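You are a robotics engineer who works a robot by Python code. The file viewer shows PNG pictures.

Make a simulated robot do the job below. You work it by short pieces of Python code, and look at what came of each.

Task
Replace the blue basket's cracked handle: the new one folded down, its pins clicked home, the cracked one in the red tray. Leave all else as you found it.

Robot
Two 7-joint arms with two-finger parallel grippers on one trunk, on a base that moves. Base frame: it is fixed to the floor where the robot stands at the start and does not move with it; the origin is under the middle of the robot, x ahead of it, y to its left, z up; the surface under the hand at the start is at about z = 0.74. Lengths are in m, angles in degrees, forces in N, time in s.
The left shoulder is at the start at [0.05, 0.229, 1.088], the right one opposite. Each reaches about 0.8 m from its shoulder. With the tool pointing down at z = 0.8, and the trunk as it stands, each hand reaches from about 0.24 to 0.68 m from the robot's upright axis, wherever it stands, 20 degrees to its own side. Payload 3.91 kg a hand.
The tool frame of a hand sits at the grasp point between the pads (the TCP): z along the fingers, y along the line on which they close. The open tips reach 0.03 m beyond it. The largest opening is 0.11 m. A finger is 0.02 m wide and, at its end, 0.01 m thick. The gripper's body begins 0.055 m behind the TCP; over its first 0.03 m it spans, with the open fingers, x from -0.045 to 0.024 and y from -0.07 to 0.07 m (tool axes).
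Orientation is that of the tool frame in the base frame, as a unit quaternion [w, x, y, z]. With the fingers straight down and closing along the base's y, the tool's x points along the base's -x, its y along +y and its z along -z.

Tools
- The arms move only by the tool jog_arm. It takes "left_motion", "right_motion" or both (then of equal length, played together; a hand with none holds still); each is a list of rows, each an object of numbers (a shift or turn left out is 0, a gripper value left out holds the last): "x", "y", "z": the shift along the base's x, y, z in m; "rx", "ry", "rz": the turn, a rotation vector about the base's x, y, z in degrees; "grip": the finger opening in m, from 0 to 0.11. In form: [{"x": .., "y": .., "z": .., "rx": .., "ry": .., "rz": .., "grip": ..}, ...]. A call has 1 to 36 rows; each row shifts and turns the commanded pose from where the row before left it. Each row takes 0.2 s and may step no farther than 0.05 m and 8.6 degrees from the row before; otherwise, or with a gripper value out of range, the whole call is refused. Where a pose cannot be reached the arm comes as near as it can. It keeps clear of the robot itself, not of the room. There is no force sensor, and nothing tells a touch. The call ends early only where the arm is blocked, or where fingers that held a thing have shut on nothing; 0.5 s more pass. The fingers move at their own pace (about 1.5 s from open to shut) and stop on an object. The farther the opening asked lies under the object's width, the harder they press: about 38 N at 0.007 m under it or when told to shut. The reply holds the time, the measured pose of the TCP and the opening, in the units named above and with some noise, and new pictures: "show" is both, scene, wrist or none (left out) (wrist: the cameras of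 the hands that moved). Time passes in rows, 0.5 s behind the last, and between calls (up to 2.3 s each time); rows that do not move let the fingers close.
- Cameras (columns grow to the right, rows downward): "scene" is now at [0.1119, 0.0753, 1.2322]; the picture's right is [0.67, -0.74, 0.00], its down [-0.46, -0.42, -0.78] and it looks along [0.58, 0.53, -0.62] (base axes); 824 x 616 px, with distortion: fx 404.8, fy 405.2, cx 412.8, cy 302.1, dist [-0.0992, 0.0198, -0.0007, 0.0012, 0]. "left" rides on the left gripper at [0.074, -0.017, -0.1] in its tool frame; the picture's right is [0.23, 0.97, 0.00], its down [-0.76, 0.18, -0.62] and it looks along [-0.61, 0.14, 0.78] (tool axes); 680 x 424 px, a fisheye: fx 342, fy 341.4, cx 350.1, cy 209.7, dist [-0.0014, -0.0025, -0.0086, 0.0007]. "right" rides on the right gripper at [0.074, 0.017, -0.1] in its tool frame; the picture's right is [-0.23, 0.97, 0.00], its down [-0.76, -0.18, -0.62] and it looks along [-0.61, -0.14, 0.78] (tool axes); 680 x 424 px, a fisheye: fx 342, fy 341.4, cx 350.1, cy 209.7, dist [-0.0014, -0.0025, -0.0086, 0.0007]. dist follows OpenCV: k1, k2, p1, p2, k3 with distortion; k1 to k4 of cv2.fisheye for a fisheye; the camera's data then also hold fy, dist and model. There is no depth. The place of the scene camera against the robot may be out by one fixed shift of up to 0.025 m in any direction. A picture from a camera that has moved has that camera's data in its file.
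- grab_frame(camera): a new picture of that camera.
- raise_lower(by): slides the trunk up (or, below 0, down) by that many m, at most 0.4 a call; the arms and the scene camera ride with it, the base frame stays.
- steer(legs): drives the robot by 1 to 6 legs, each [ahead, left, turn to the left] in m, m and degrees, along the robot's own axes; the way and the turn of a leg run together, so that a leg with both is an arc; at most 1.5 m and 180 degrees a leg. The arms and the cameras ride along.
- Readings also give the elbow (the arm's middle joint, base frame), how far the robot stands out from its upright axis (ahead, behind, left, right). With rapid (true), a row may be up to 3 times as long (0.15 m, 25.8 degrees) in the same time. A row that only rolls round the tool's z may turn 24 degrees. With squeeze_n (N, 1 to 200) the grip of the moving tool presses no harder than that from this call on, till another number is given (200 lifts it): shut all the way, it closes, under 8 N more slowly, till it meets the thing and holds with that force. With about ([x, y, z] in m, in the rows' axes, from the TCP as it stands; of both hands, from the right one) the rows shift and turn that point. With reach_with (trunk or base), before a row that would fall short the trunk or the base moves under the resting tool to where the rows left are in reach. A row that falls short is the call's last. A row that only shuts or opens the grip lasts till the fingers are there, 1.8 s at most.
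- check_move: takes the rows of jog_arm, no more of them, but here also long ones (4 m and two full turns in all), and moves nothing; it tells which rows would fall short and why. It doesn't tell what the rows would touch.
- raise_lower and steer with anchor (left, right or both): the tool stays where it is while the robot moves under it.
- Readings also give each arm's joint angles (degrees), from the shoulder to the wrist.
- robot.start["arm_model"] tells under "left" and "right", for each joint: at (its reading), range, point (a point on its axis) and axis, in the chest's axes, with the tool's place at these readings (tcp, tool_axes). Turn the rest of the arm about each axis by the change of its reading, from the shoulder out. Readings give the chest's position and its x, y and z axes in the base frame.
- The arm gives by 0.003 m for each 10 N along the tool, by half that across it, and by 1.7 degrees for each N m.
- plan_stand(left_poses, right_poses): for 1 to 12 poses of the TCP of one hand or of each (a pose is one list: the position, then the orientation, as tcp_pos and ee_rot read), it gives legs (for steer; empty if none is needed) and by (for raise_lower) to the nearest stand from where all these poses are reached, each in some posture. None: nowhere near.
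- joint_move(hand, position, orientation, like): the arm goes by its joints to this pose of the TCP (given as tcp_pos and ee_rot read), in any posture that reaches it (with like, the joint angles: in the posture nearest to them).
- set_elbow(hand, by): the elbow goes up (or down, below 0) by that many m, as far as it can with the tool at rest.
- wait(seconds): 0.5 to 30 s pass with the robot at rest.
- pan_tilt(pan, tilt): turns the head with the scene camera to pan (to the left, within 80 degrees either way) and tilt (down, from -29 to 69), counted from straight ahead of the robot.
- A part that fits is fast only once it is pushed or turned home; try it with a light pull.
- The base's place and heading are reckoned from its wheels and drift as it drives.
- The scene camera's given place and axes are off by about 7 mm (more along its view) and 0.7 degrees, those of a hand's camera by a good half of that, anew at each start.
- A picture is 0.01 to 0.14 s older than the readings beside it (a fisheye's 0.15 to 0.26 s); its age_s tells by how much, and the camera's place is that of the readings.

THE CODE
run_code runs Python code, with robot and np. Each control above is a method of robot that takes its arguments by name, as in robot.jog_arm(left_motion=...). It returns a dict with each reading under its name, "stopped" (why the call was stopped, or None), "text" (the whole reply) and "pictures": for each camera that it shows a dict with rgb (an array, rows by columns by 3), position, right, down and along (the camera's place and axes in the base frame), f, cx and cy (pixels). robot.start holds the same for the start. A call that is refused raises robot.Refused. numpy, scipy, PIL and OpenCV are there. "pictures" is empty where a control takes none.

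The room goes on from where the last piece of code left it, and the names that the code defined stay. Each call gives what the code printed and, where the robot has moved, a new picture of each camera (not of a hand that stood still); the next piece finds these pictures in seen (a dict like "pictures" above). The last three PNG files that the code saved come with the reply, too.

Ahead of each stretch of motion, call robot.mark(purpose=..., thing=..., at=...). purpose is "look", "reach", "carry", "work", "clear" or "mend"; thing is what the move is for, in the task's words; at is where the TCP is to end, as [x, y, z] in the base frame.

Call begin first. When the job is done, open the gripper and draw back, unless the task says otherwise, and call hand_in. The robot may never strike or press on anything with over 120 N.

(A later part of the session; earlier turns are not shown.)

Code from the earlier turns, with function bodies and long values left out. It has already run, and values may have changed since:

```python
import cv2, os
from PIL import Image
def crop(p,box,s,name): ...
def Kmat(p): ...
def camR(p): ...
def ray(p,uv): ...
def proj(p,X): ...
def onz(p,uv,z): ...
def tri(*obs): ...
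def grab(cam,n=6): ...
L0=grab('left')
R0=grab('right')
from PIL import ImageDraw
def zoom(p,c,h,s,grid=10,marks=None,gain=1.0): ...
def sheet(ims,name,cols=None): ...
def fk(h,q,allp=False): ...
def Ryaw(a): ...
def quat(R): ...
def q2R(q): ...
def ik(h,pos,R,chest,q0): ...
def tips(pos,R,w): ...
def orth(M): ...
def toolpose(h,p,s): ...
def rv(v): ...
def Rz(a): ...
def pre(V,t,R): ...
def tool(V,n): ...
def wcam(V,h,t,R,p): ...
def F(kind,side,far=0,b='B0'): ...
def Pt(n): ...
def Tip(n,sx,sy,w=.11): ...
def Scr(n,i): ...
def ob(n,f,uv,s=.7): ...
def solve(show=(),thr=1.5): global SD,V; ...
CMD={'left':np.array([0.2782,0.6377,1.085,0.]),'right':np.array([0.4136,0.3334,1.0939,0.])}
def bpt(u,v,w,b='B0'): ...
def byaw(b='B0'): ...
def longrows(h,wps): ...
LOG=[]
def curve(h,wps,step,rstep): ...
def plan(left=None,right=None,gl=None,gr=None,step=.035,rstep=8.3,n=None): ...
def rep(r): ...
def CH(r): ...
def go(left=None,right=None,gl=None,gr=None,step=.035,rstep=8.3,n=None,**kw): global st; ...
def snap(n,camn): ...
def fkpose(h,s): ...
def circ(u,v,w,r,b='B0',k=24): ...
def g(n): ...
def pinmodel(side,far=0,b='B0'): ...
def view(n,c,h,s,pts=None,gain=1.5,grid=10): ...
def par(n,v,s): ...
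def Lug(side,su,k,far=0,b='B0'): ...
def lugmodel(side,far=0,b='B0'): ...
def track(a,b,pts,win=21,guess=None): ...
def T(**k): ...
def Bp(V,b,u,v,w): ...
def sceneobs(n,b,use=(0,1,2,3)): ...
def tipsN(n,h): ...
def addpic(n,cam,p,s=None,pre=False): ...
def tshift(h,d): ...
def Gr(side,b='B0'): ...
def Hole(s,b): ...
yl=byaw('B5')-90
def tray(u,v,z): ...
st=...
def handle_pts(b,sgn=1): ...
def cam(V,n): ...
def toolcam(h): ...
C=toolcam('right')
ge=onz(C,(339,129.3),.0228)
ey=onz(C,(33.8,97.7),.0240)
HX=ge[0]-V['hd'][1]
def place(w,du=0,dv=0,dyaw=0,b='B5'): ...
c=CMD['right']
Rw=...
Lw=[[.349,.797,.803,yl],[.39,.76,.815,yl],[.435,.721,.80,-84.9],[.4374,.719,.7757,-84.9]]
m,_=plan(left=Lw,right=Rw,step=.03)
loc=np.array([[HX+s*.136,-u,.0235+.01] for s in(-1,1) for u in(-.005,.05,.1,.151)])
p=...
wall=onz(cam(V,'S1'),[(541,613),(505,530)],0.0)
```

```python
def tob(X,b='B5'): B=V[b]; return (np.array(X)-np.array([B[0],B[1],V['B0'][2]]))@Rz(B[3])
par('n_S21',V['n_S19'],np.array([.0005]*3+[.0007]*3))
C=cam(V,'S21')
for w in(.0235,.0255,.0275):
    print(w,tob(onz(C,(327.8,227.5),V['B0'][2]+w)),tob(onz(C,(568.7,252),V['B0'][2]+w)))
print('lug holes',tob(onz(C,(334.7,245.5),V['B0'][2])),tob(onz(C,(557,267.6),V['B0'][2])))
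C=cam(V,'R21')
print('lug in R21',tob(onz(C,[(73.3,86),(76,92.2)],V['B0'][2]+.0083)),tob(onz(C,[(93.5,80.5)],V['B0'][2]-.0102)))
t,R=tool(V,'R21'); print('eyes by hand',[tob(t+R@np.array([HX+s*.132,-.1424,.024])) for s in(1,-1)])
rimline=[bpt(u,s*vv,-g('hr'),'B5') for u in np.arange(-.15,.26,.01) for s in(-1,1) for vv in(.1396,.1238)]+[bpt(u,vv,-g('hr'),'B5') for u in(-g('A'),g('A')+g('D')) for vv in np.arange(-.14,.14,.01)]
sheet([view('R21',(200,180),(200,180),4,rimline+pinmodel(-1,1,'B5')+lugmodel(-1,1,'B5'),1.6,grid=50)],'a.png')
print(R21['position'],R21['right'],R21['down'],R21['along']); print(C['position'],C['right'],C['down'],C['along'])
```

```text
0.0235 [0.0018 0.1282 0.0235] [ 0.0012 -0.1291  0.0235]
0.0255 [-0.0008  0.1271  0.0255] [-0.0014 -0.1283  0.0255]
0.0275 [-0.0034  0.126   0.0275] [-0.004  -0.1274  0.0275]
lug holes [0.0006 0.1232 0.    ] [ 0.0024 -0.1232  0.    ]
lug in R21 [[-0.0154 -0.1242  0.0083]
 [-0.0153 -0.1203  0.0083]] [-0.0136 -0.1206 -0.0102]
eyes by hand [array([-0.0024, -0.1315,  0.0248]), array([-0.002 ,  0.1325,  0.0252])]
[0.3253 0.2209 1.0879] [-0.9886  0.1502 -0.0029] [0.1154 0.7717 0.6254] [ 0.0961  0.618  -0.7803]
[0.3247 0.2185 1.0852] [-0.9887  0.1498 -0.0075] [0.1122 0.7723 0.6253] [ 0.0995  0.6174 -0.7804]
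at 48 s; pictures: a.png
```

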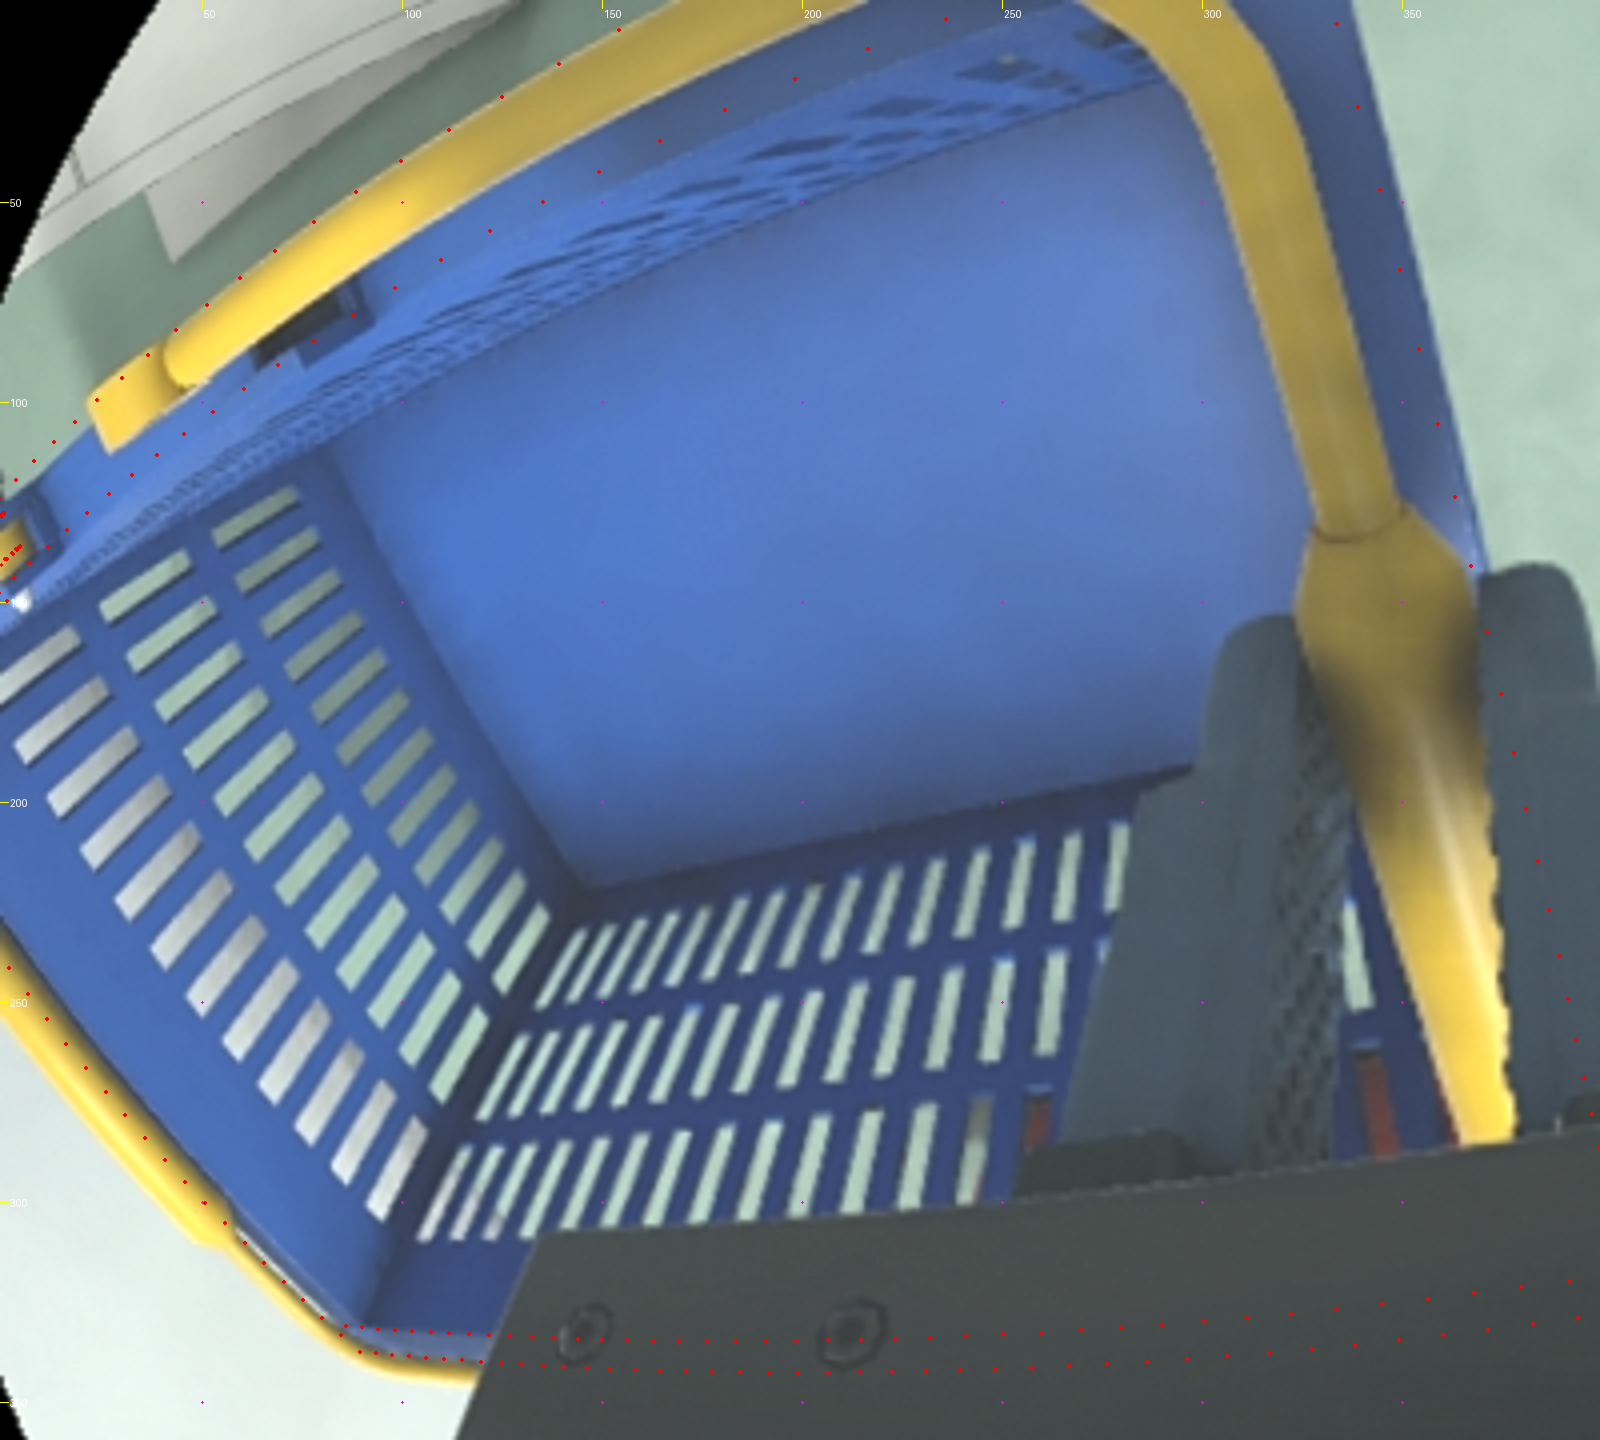

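```python
robot.mark(purpose='reach',thing='left pin',at=[.4368,.719,.7752])
go(left=[tshift('left',[0,-.0006,.0007])],gl=0,n=2)
LPICK=CMD['left'].copy()
snap('L22','left');snap('R22','right');snap('S22','scene')
print(track(R21,R22,[(78,85),(5,150),(100,200)]))
sheet([view('R22',(55,90),44,9,lugmodel(-1,0,'B5'),2.2),zoom(L22,(360,178),44,9,gain=1.5),zoom(L10,(360,178),44,9,gain=1.5)],'a.png',2)
```

```text
t 48.5 stopped None chest [-0.0001, 0.2803, 1.0879]
left cmd [  0.4368   0.7189   0.775  -84.9   ] err mm [ 0.2 -1.2  0.1] fk [ 1.3 -1.1  0.7] deg [0. 0. 0.] w 0.0143 [-61.0, 122.7, 22.5, 90.7, 109.6, -49.0, -68.2]
right cmd [ 0.3389  0.2948  0.9886 94.487 ] err mm [-1.7  0.3 -0.9] fk [-2.4  0.8 -0. ] deg [ 0.2 -0.2 -0.1] w 0.0163 [98.8, 13.7, -81.7, 109.2, 101.4, -96.7, 2.4]
[[-2.125   1.25    0.9601]
 [-2.25    0.25    0.865 ]
 [-1.625  -0.375   0.9911]]
at 49 s; pictures: scene, left, a.png
```

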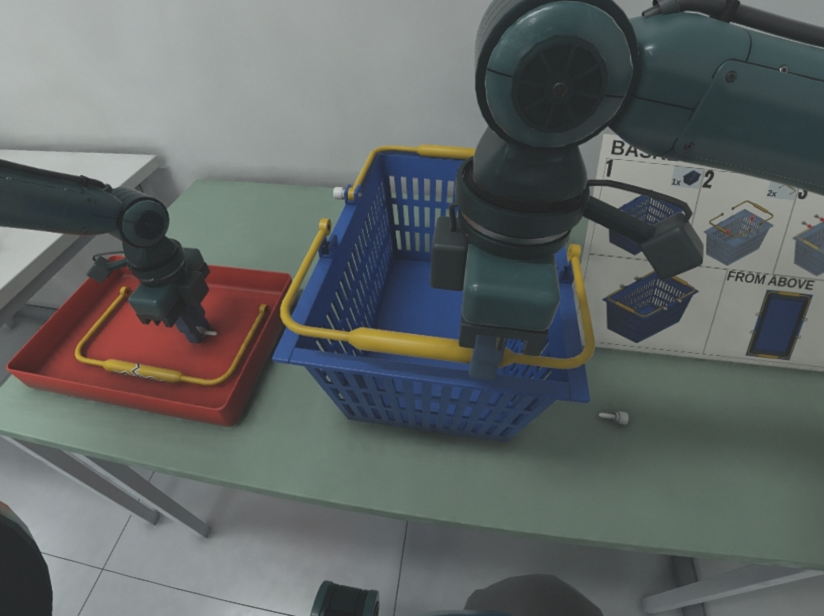

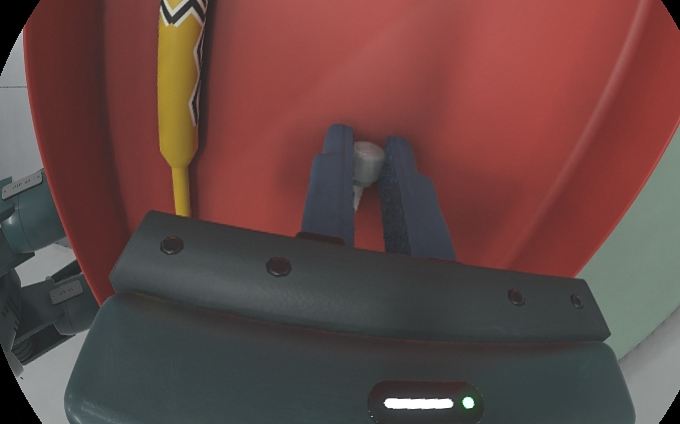

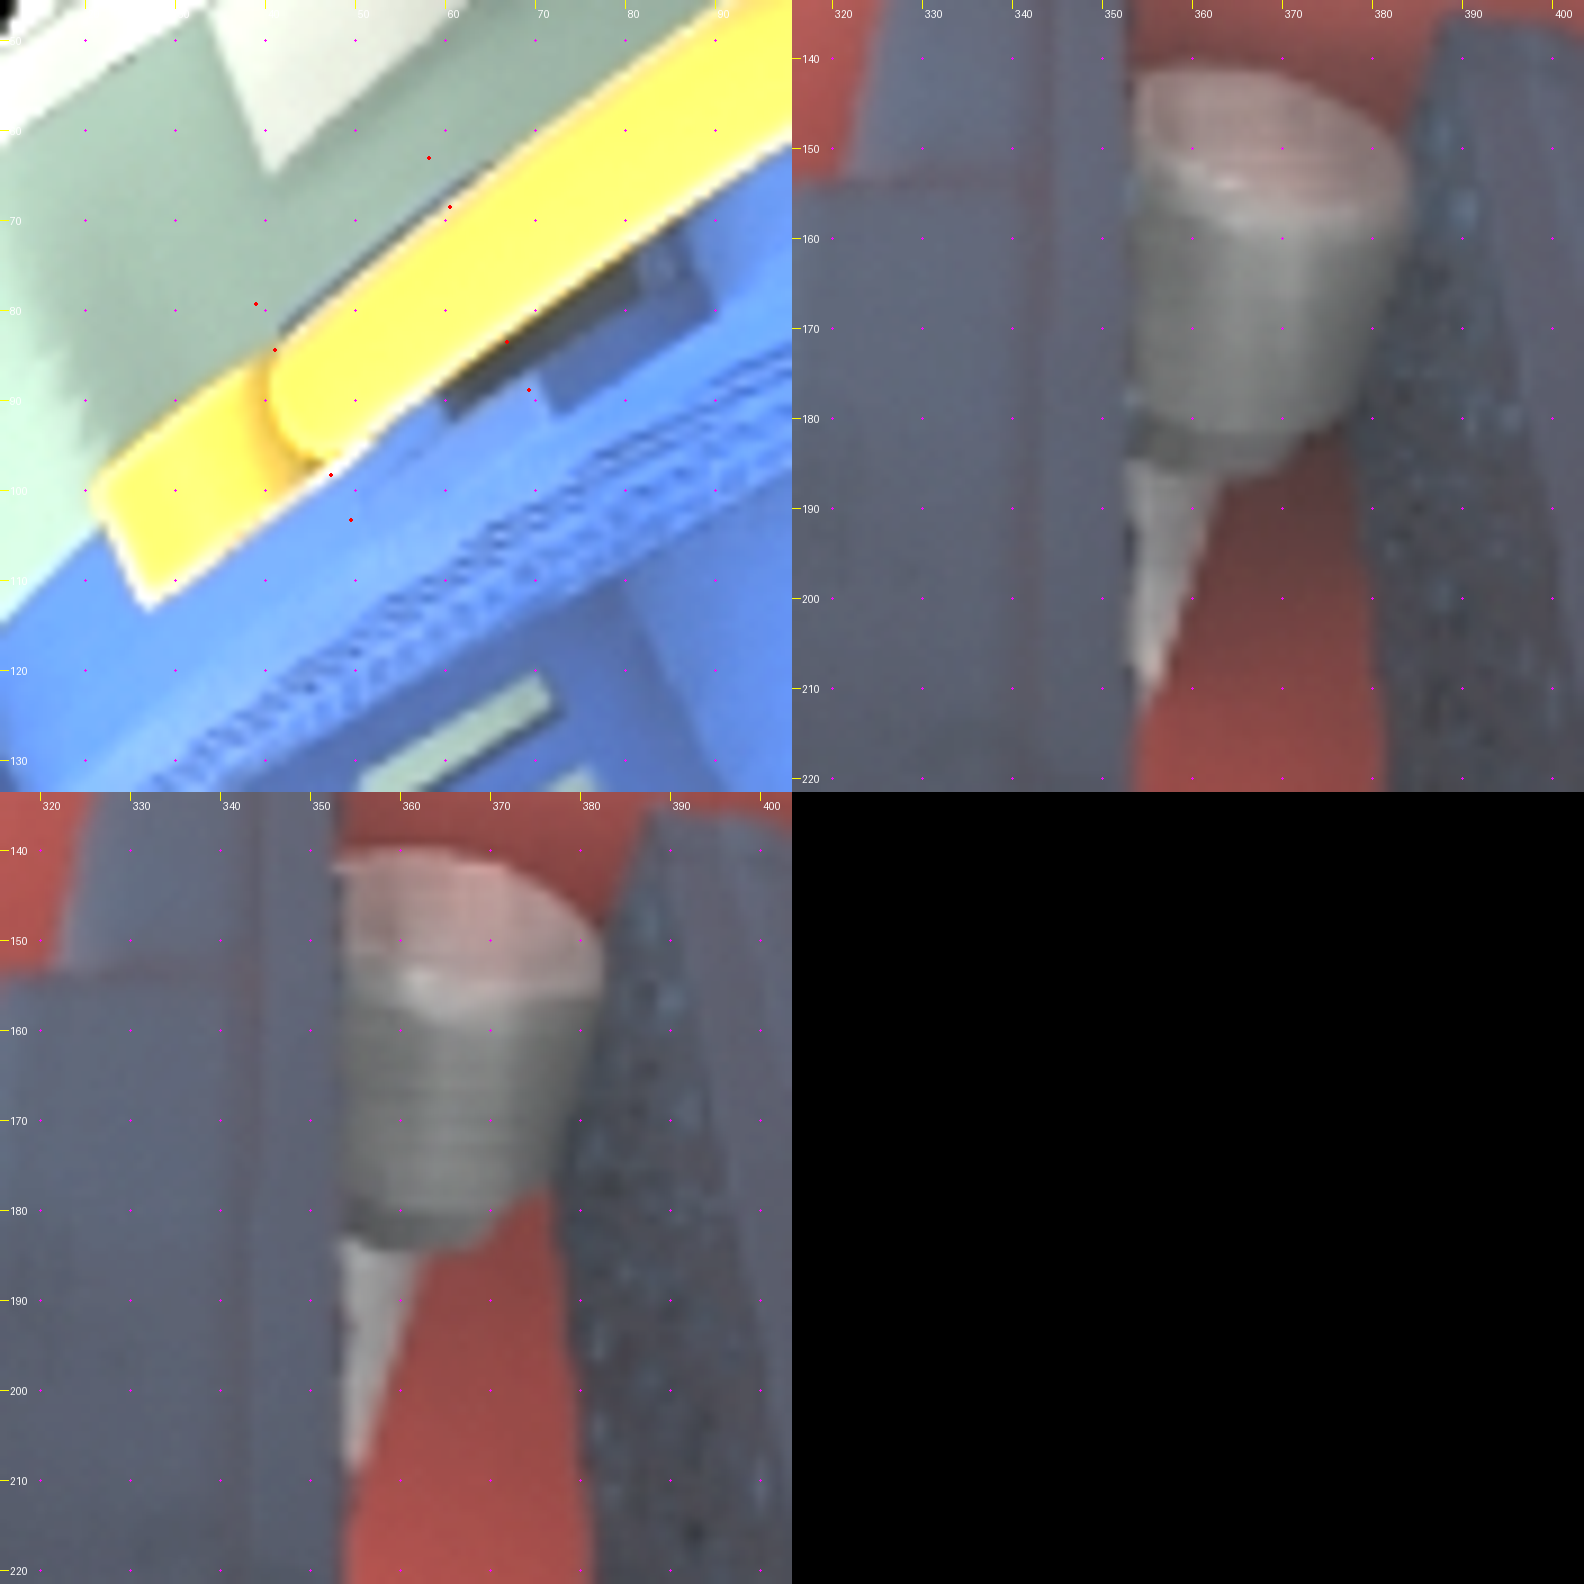

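```python
def ortho(C,fn,ur,vr,res=.00008,gain=1.5,tick=.002):
    us=np.arange(ur[0],ur[1],res);vs=np.arange(vr[0],vr[1],res)
    U,W=np.meshgrid(us,vs); o=fn(0,0);a=fn(1,0)-o;b=fn(0,1)-o
    uv=proj(C,o+U.reshape(-1,1)*a+W.reshape(-1,1)*b).reshape(len(vs),len(us),2).astype(np.float32)
    im=cv2.remap(C['rgb'],uv[...,0],uv[...,1],cv2.INTER_CUBIC)
    I=Image.fromarray(np.clip(im*gain,0,255).astype(np.uint8));d=ImageDraw.Draw(I)
    for k in range(int(np.ceil(ur[0]/tick)),int(ur[1]/tick)+1):
        X=(k*tick-ur[0])/res; d.line([X,0,X,8],fill=(255,0,0))
        if k%2==0: d.text((X+2,8),'%g'%round(k*tick*1000,1),fill=(255,0,0))
    for k in range(int(np.ceil(vr[0]/tick)),int(vr[1]/tick)+1):
        Y=(k*tick-vr[0])/res; d.line([0,Y,8,Y],fill=(255,0,0)); d.text((10,Y-5),'%g'%round(k*tick*1000,1),fill=(255,0,0))
        for j in range(int(np.ceil(ur[0]/tick)),int(ur[1]/tick)+1):
            X=(j*tick-ur[0])/res; d.point([X,Y],fill=(255,0,0))
    return I,im,us,vs
Ct=toolcam('right')
def ylw(im): im=im.astype(float); return (im[...,0]-im[...,2])/(im.sum(-1)+1)
for nm,p in(('R20',R20),('R22',R22)):
    Ct['rgb']=p['rgb']
    I,im,us,vs=ortho(Ct,lambda a,b:np.array([b,a,.0238]),(-.16,-.05),(.075,.10),.0001)
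    Y=ylw(im)>.1
    print(nm,[(round(us[i]*1000),round(vs[Y[:,i]].min()*1000,1),round(vs[Y[:,i]].max()*1000,1)) for i in range(120,1100,120) if Y[:,i].any()], 'end',us[Y.sum(0)>40].min())
I1=I
I2=ortho(Ct,lambda a,b:np.array([b,a,.0238+.0172]),(-.16,-.11),(.07,.10),.00005,2.2)[0]
sheet([I1,I2],'a.png',1)
par('n_S22',V['n_S19'],np.array([.0005]*3+[.0007]*3))
print(track(S21,S22,[(324,225),(572,251)],win=15))
```

```text
R20 [(-148, np.float64(83.0), np.float64(92.0)), (-136, np.float64(83.2), np.float64(91.0)), (-124, np.float64(83.2), np.float64(91.1)), (-112, np.float64(83.3), np.float64(91.1)), (-100, np.float64(83.3), np.float64(91.1)), (-88, np.float64(83.3), np.float64(91.1)), (-76, np.float64(83.4), np.float64(91.1)), (-64, np.float64(83.4), np.float64(91.1)), (-52, np.float64(83.4), np.float64(91.1))] end -0.15780000000000025
R22 [(-148, np.float64(83.2), np.float64(92.4)), (-136, np.float64(83.1), np.float64(91.3)), (-124, np.float64(83.2), np.float64(90.7)), (-112, np.float64(82.3), np.float64(90.8)), (-100, np.float64(82.9), np.float64(90.8)), (-88, np.float64(83.3), np.float64(90.9)), (-76, np.float64(83.6), np.float64(90.8)), (-64, np.float64(83.6), np.float64(90.9)), (-52, np.float64(83.5), np.float64(90.9))] end -0.15710000000000032
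[[ 0.5    -0.375   0.9942]
 [ 0.625  -0.25    0.9798]]
at 49 s; pictures: a.png
```

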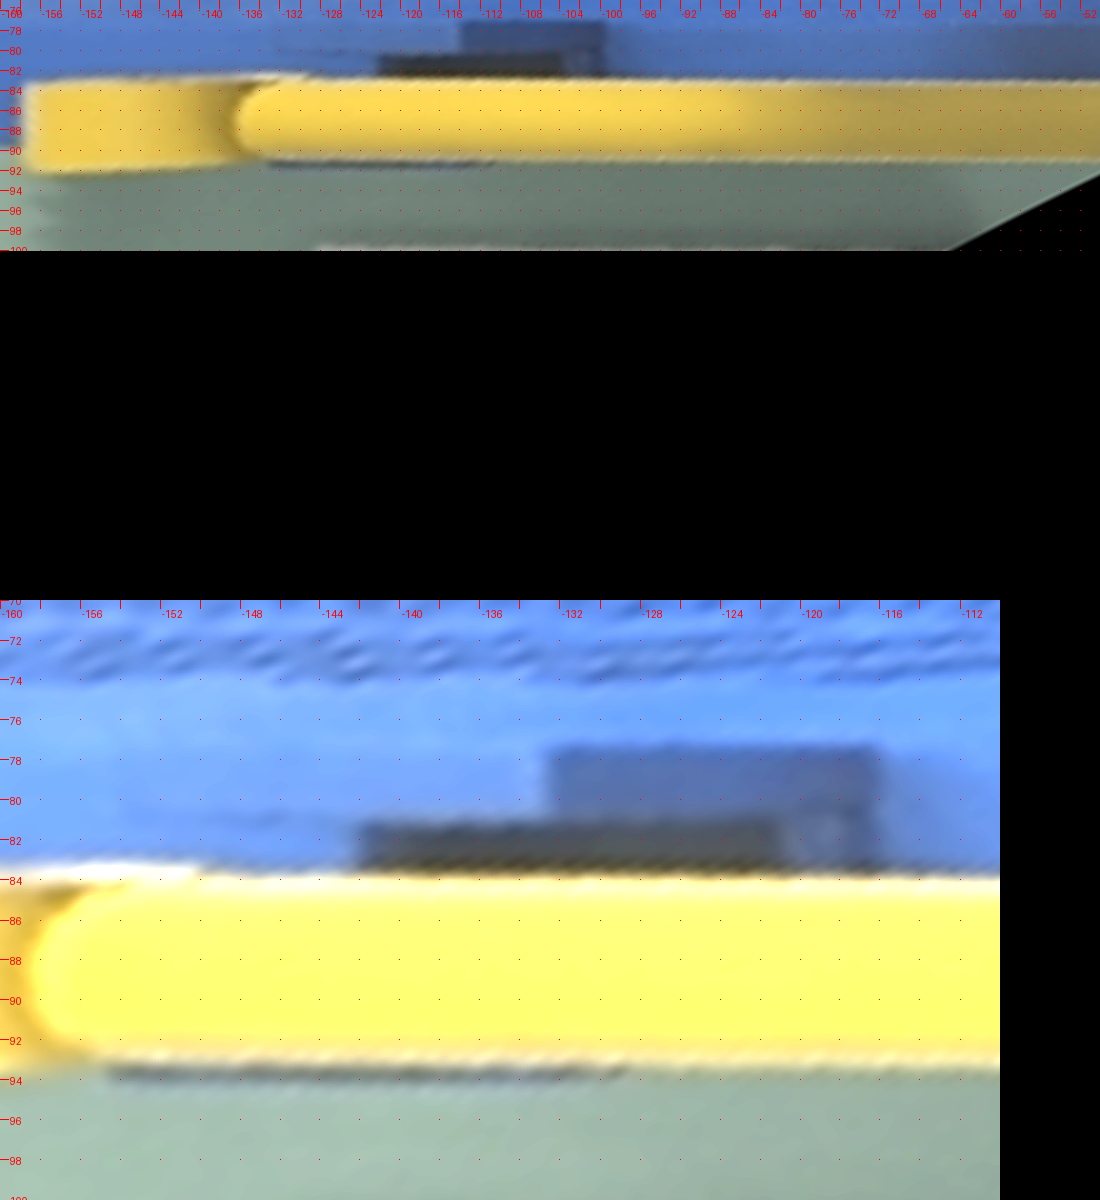

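```python
yl=byaw('B5')-90
Lw=[[.438,.712,.83,yl],[.452,.63,.93,yl],[*bpt(0,.205,.0242,'B5'),yl],[*bpt(0,.184,.0244,'B5'),yl]]
Rw=[place(.023,.0012,.0012),place(.012,.0012,.0012),place(.005,.0012,.0012)]
robot.mark(purpose='carry',thing="new handle (lower it into the lugs) and left pin (to its hole)",at=[float(x) for x in place(0,.0012,.0012)[:3]])
def go2(left=None,right=None,gl=None,gr=None,step=.035,n=None,hold=1,**kw):
    global st
    m,ends=plan(left,right,gl,gr,step,8.3,n)
    for k in m: m[k]+=[{'x':0.0}]*hold
    st=robot.jog_arm(**m,**kw)
    for h in ends: CMD[h]=ends[h]
    LOG.append(({h:CMD[h].copy() for h in CMD},st)); rep(st); return st
go2(left=Lw,right=Rw,step=.028)
snap('L23','left');snap('R23','right');snap('S23','scene')
Ct['rgb']=R23['rgb']
sheet([ortho(Ct,lambda a,b:np.array([b,a,.0238]),(-.17,-.11),(.072,.10),.00005,1.8)[0],ortho(Ct,lambda a,b:np.array([b,a,.0238-.0038]),(-.17,-.11),(.072,.10),.00005,1.8)[0]],'a.png',1)
sheet([zoom(S9,(305,243),36,11,gain=1.4),zoom(S23,(305,243),36,11,gain=1.4),zoom(S16,(568,268),18,22,gain=1.4),zoom(S23,(568,268),18,22,gain=1.4)],'b.png',2)
sheet([zoom(L9,(360,200),60,7,gain=1.8),zoom(L23,(360,200),60,7,gain=1.8)],'c.png')
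```

```text
t 51.4 stopped None chest [0.0003, 0.2812, 1.0858]
left cmd [  0.4629   0.534    0.9638 -85.513 ] err mm [ 2.  -0.4 -1.4] fk [ 1.6 -0.2  1.7] deg [-0.1 -0.1  0.1] w 0.0143 [-46.5, 138.2, 41.9, 100.6, 119.2, -71.1, -45.0]
right cmd [ 0.34    0.296   0.9676 94.487 ] err mm [-0.1  0.5  0. ] fk [-1.7  1.1  0.6] deg [ 0.1 -0.1 -0. ] w 0.0166 [96.8, 13.5, -83.6, 109.4, 99.0, -95.3, 2.2]
at 51 s; pictures: scene, right, left, a.png, b.png, c.png
```

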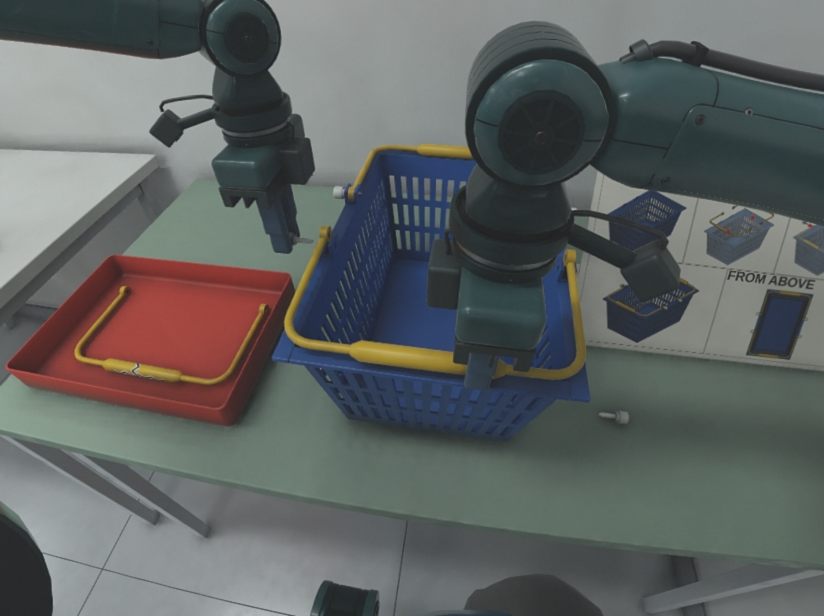

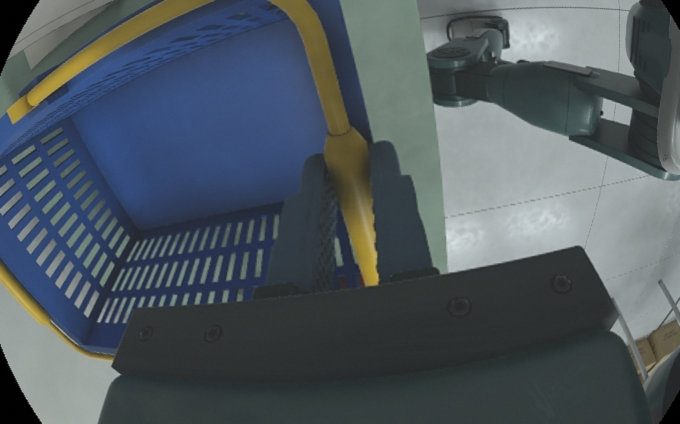

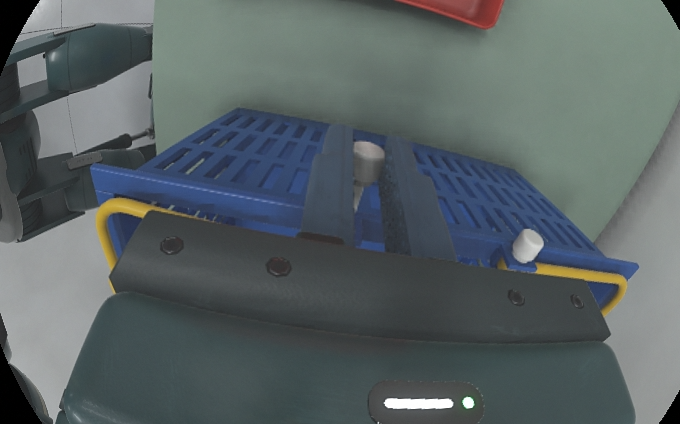

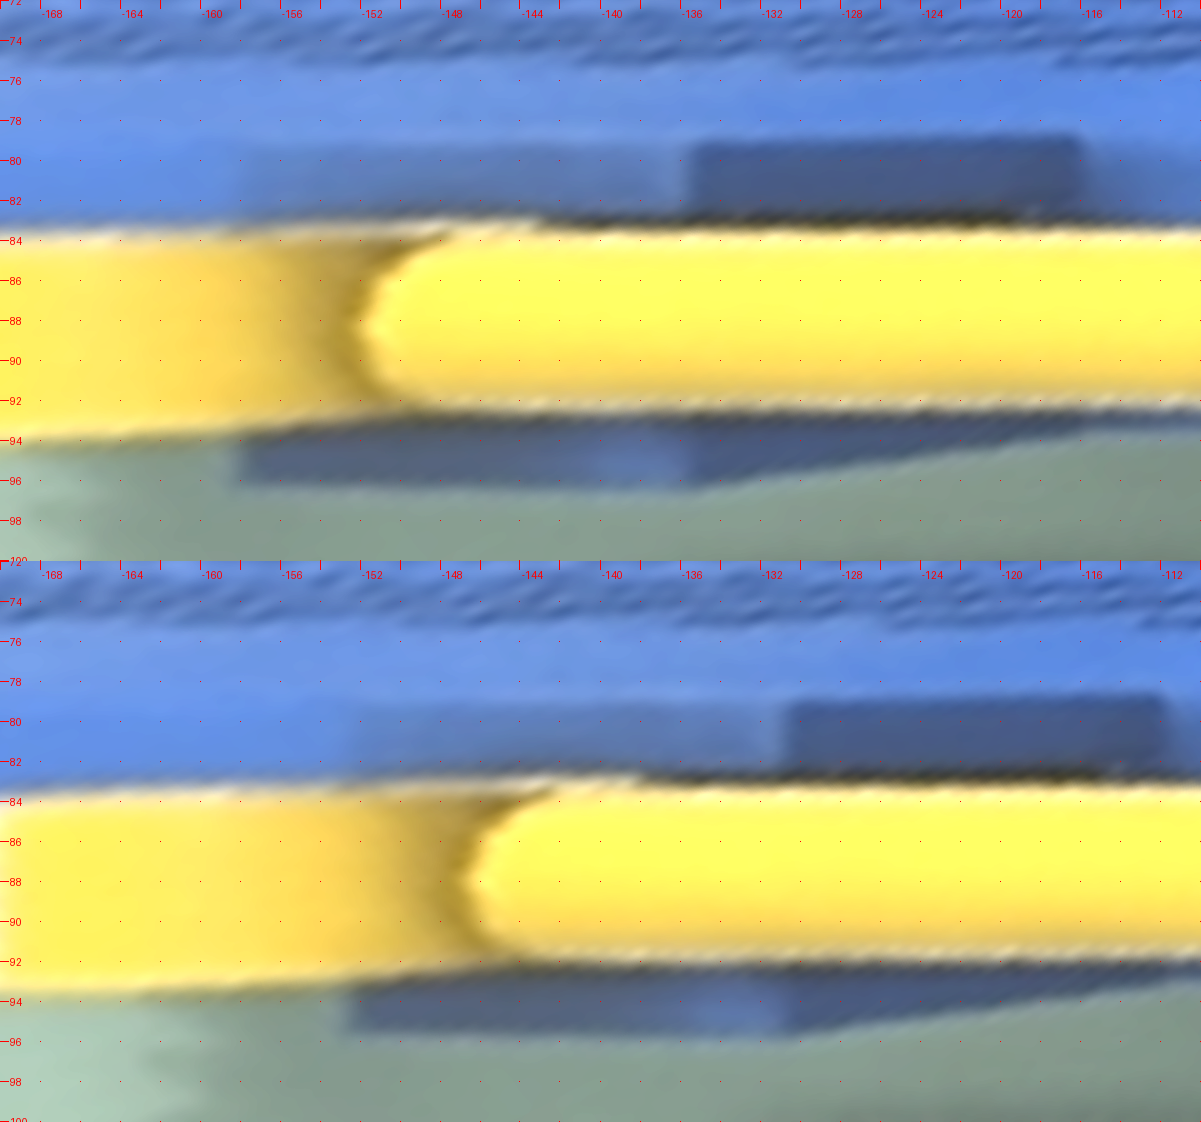

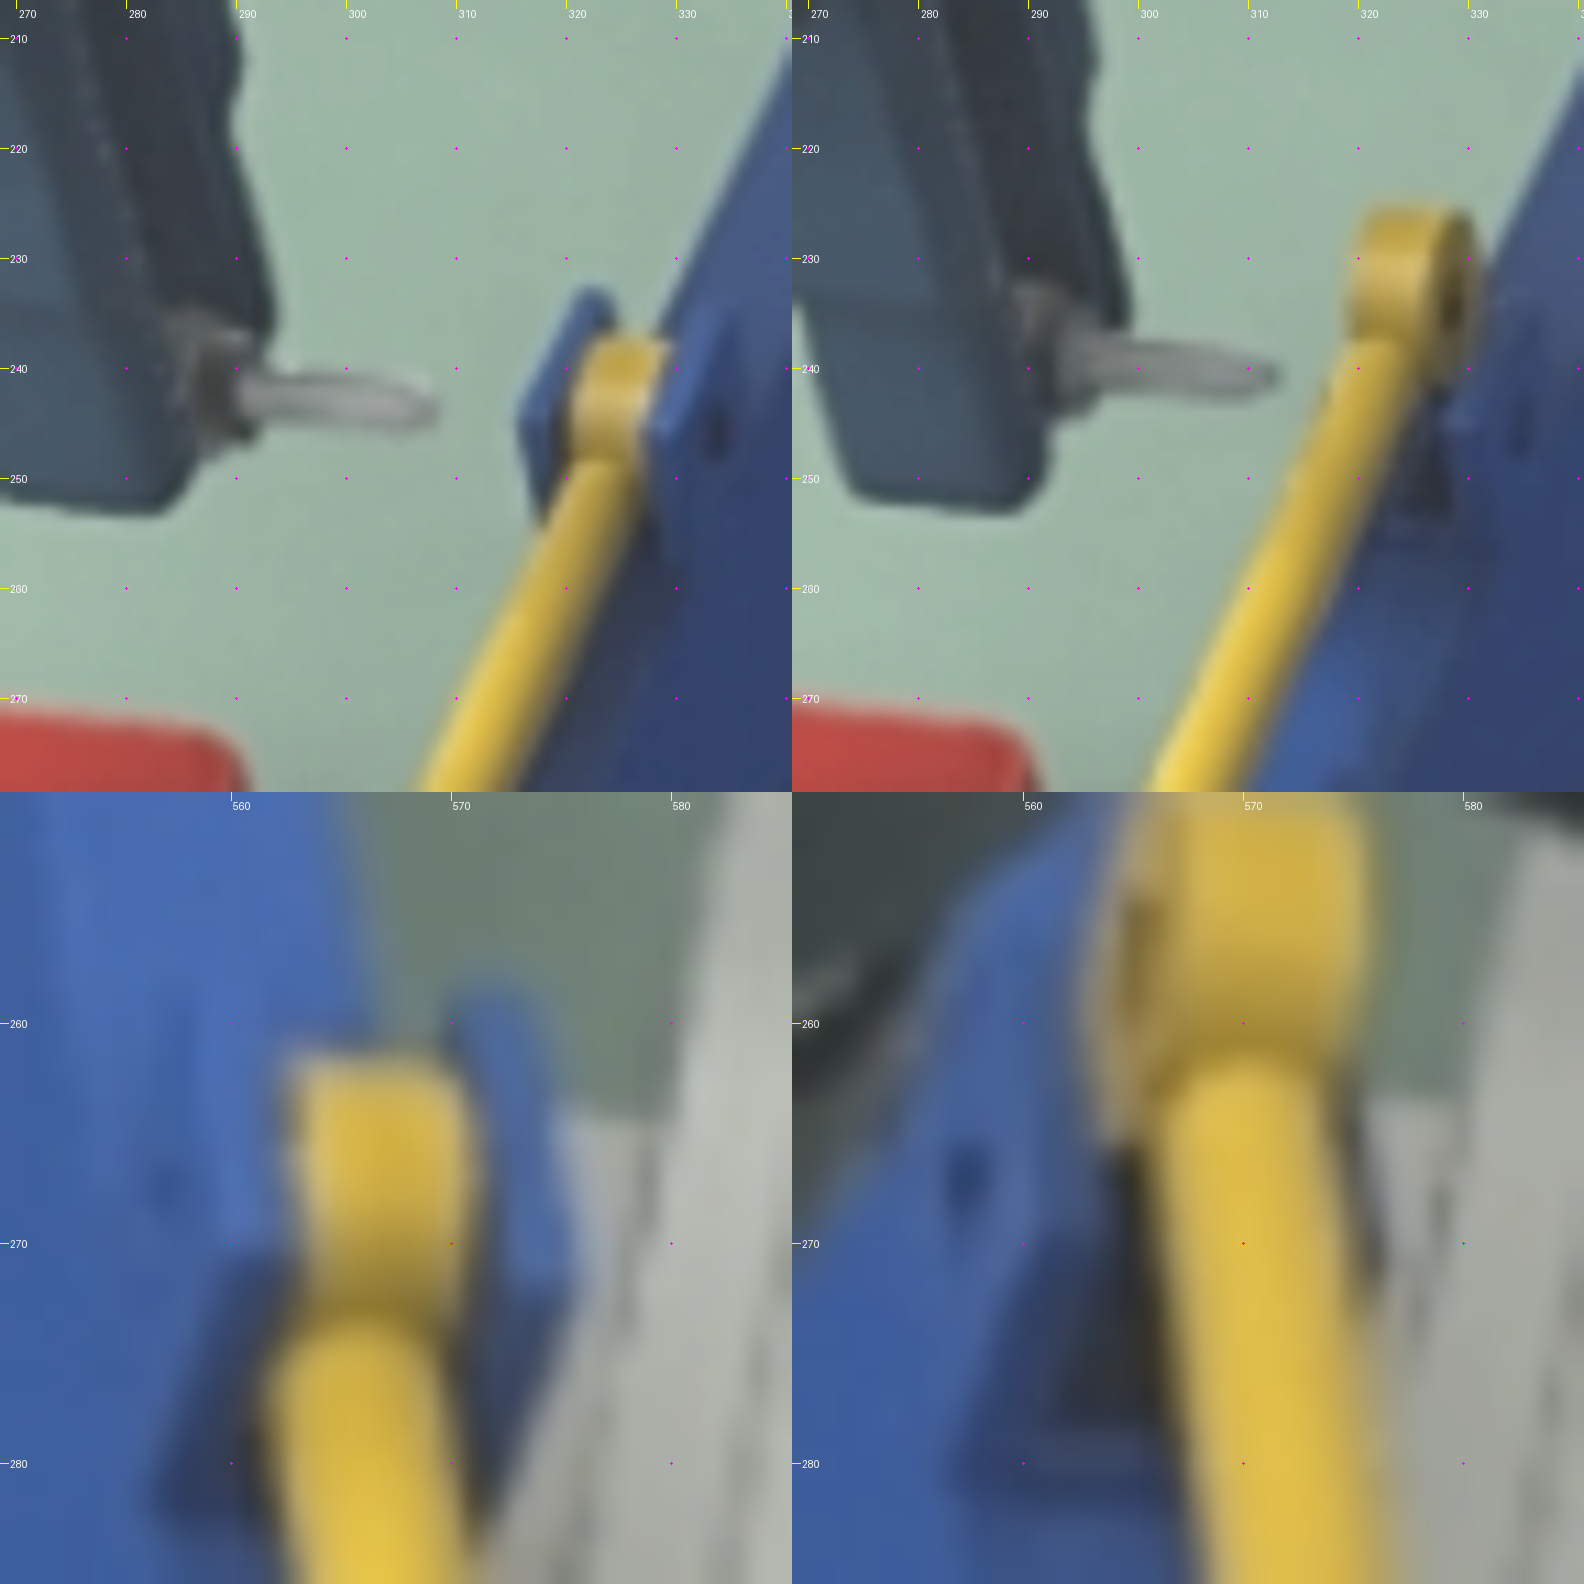

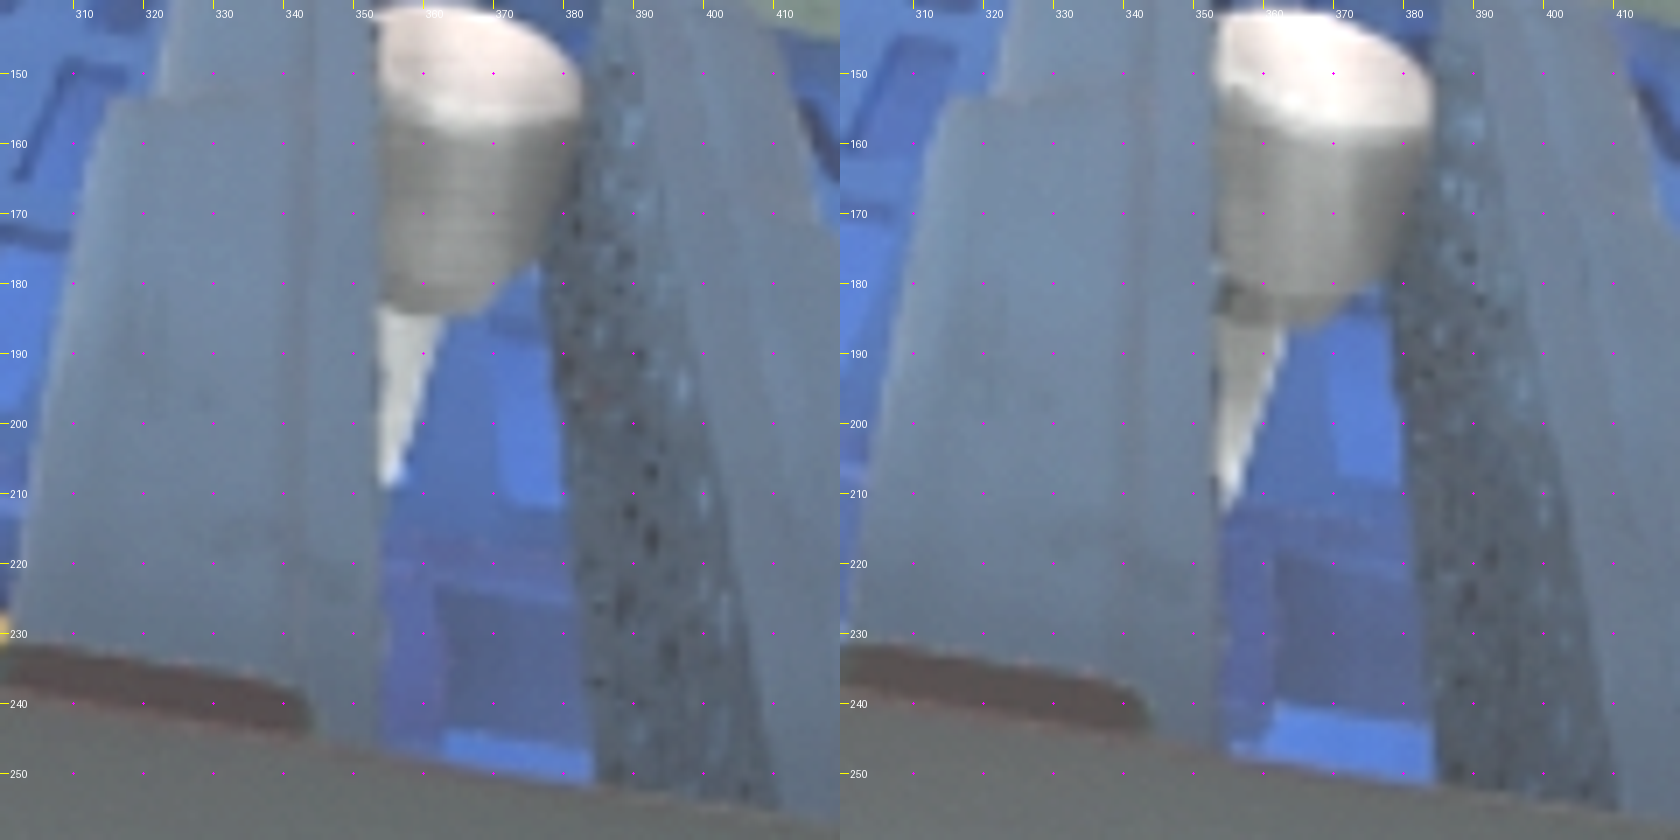

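```python
print(st['trunk travel left (down, up)'],S23['position'])
print(track(S22,S23,[(273,358),(612,417),(340,193),(230,424),(155,158),(348,418),(509,440)]))
# height of the eye in the hand, from its far silhouette
def eye_end(p,z):
    Ct['rgb']=p['rgb']; I,im,us,vs=ortho(Ct,lambda a,b:np.array([b,a,z]),(-.185,-.14),(.0845,.0895),.0001)
    pr=(im[...,0].astype(float)-im[...,2]).mean(0); th=(pr[:20].mean()+pr.max())/2; return us[np.argmax(pr>th)]
def eye_pose(p,r=.0085):
    y=eye_end(p,.0238); o=Ct['position']; d=np.array([y-o[1],.0238-o[2]]); d/=np.linalg.norm(d); nrm=np.array([d[1],-d[0]])
    from scipy.optimize import brentq
    f=lambda a:(np.array([-.1424*np.cos(a),.0228-.1424*np.sin(a)])-o[1:])@nrm-r
    a=brentq(f,-.2,.3); return np.degrees(a),.0228-.1424*np.sin(a)
for p in(R20,R22,R23): print(eye_pose(p))
def prof(p,z,y0,y1):
    Ct['rgb']=p['rgb']; I,im,us,vs=ortho(Ct,lambda a,b:np.array([b,a,z]),(y0,y1),(.076,.099),.00025)
    return vs*1000,im.astype(float).mean(1)
ze=eye_pose(R23)[1]
for p,z,y0,y1 in((R22,.0237,-.10,-.07),(R23,.0228+(ze-.0228)*.6,-.10,-.07),(R23,.0228+(ze-.0228)*.87,-.128,-.118)):
    x,c=prof(p,z,y0,y1); red=c[:,0]; gr=np.gradient(red); i,j=gr.argmax(),gr.argmin()
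    e1=np.average(x[i-2:i+3],weights=gr[i-2:i+3]);e2=np.average(x[j-2:j+3],weights=gr[j-2:j+3]); print('leg',e1,e2,(e1+e2)/2)
x,c=prof(R23,.020,-.130,-.127); gr=np.gradient(c[:,1]); i=gr[:20].argmin(); print('inner',np.average(x[i-2:i+3],weights=gr[i-2:i+3]))
x,c=prof(R23,.020,-.148,-.138); gr=np.gradient(c[:,1]); i=72+gr[72:].argmax(); print('outer',np.average(x[i-2:i+3],weights=gr[i-2:i+3]))
```

```text
[-0.308, 0.195] [0.1299 0.3054 1.217 ]
[[-0.25   -0.5     0.9903]
 [ 0.375  -0.375   0.9861]
 [-0.125  -0.875   0.9743]
 [-0.125  -0.375   0.9975]
 [-0.125  -0.5     0.9961]
 [ 0.     -0.25    0.9912]
 [ 0.125  -0.5     0.9907]]
(np.float64(-0.32656808622144023), np.float64(0.02361163122459859))
(np.float64(-0.43118277524164283), np.float64(0.023871629501488703))
(np.float64(4.397469799688076), np.float64(0.011881480302276516))
leg 82.93466699194924 91.16720109940451 87.05093404567688
leg 82.95853255779562 91.17590385379421 87.06721820579492
leg 82.84683783783784 91.04766302601993 86.9472504319289
inner 78.96381578947368
outer 95.72494845360826
at 51 s; pictures: none, as the robot has not moved
```

```python
robot.mark(purpose='mend',thing="new handle (ease its eyes into the lugs)",at=[float(x) for x in place(0,.0012,.0004)[:3]])
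go2(right=[place(.0045,.0012,.0003),place(.002,.0012,.0003)],step=.0012)
snap('L24','left');snap('R24','right');snap('S24','scene')
print(eye_pose(R24)); print(track(S23,S24,[(324,232),(570,256),(273,358),(348,418)],win=15))
def latr(p,wl):
    ze=eye_pose(p)[1]; zl=.0232+wl-.0083
    x,c=prof(p,.0228+(ze-.0228)*.87,-.128,-.118); gr=np.gradient(c[:,0]); i,j=gr.argmax(),gr.argmin()
    e1=np.average(x[i-2:i+3],weights=gr[i-2:i+3]);e2=np.average(x[j-2:j+3],weights=gr[j-2:j+3])
    x,c=prof(p,zl,-.130,-.127); gr=np.gradient(c[:,1]); i=gr[:20].argmin(); a=np.average(x[i-2:i+3],weights=gr[i-2:i+3])
    x,c=prof(p,zl,-.148,-.138); gr=np.gradient(c[:,1]); i=70+gr[70:].argmax(); b=np.average(x[i-2:i+3],weights=gr[i-2:i+3])
    print('leg',(e1+e2)/2,'lug',(a+b)/2,a,b)
latr(R24,.002)
sheet([zoom(S23,(322,240),20,16,gain=1.4),zoom(S24,(322,240),20,16,gain=1.4),zoom(S23,(568,264),20,16,gain=1.4),zoom(S24,(568,264),20,16,gain=1.4)],'b.png',2)
```

```text
t 52.5 stopped None chest [0.0003, 0.2812, 1.0859]
left cmd [  0.4629   0.534    0.9638 -85.513 ] err mm [ 2.  -0.1 -1.4] fk [1.9 0.  2. ] deg [-0.1 -0.1  0.1] w 0.0143 [-46.4, 138.2, 41.8, 100.6, 119.2, -71.0, -45.0]
right cmd [ 0.34    0.2951  0.9646 94.487 ] err mm [-1.1  0.1 -0.9] fk [-1.   0.9  0.4] deg [ 0.1 -0.1 -0. ] w 0.0166 [96.5, 13.7, -83.9, 109.6, 98.5, -95.1, 2.2]
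(np.float64(4.397469799688076), np.float64(0.011881480302276516))
[[ 1.      1.875   0.9425]
 [-0.125   2.375   0.9434]
 [ 0.      0.      0.9988]
 [ 0.      0.      0.9986]]
leg 86.92841659422456 lug 86.59264833344952 78.23784977908689 94.94744688781216
at 53 s; pictures: scene, right, b.png
```

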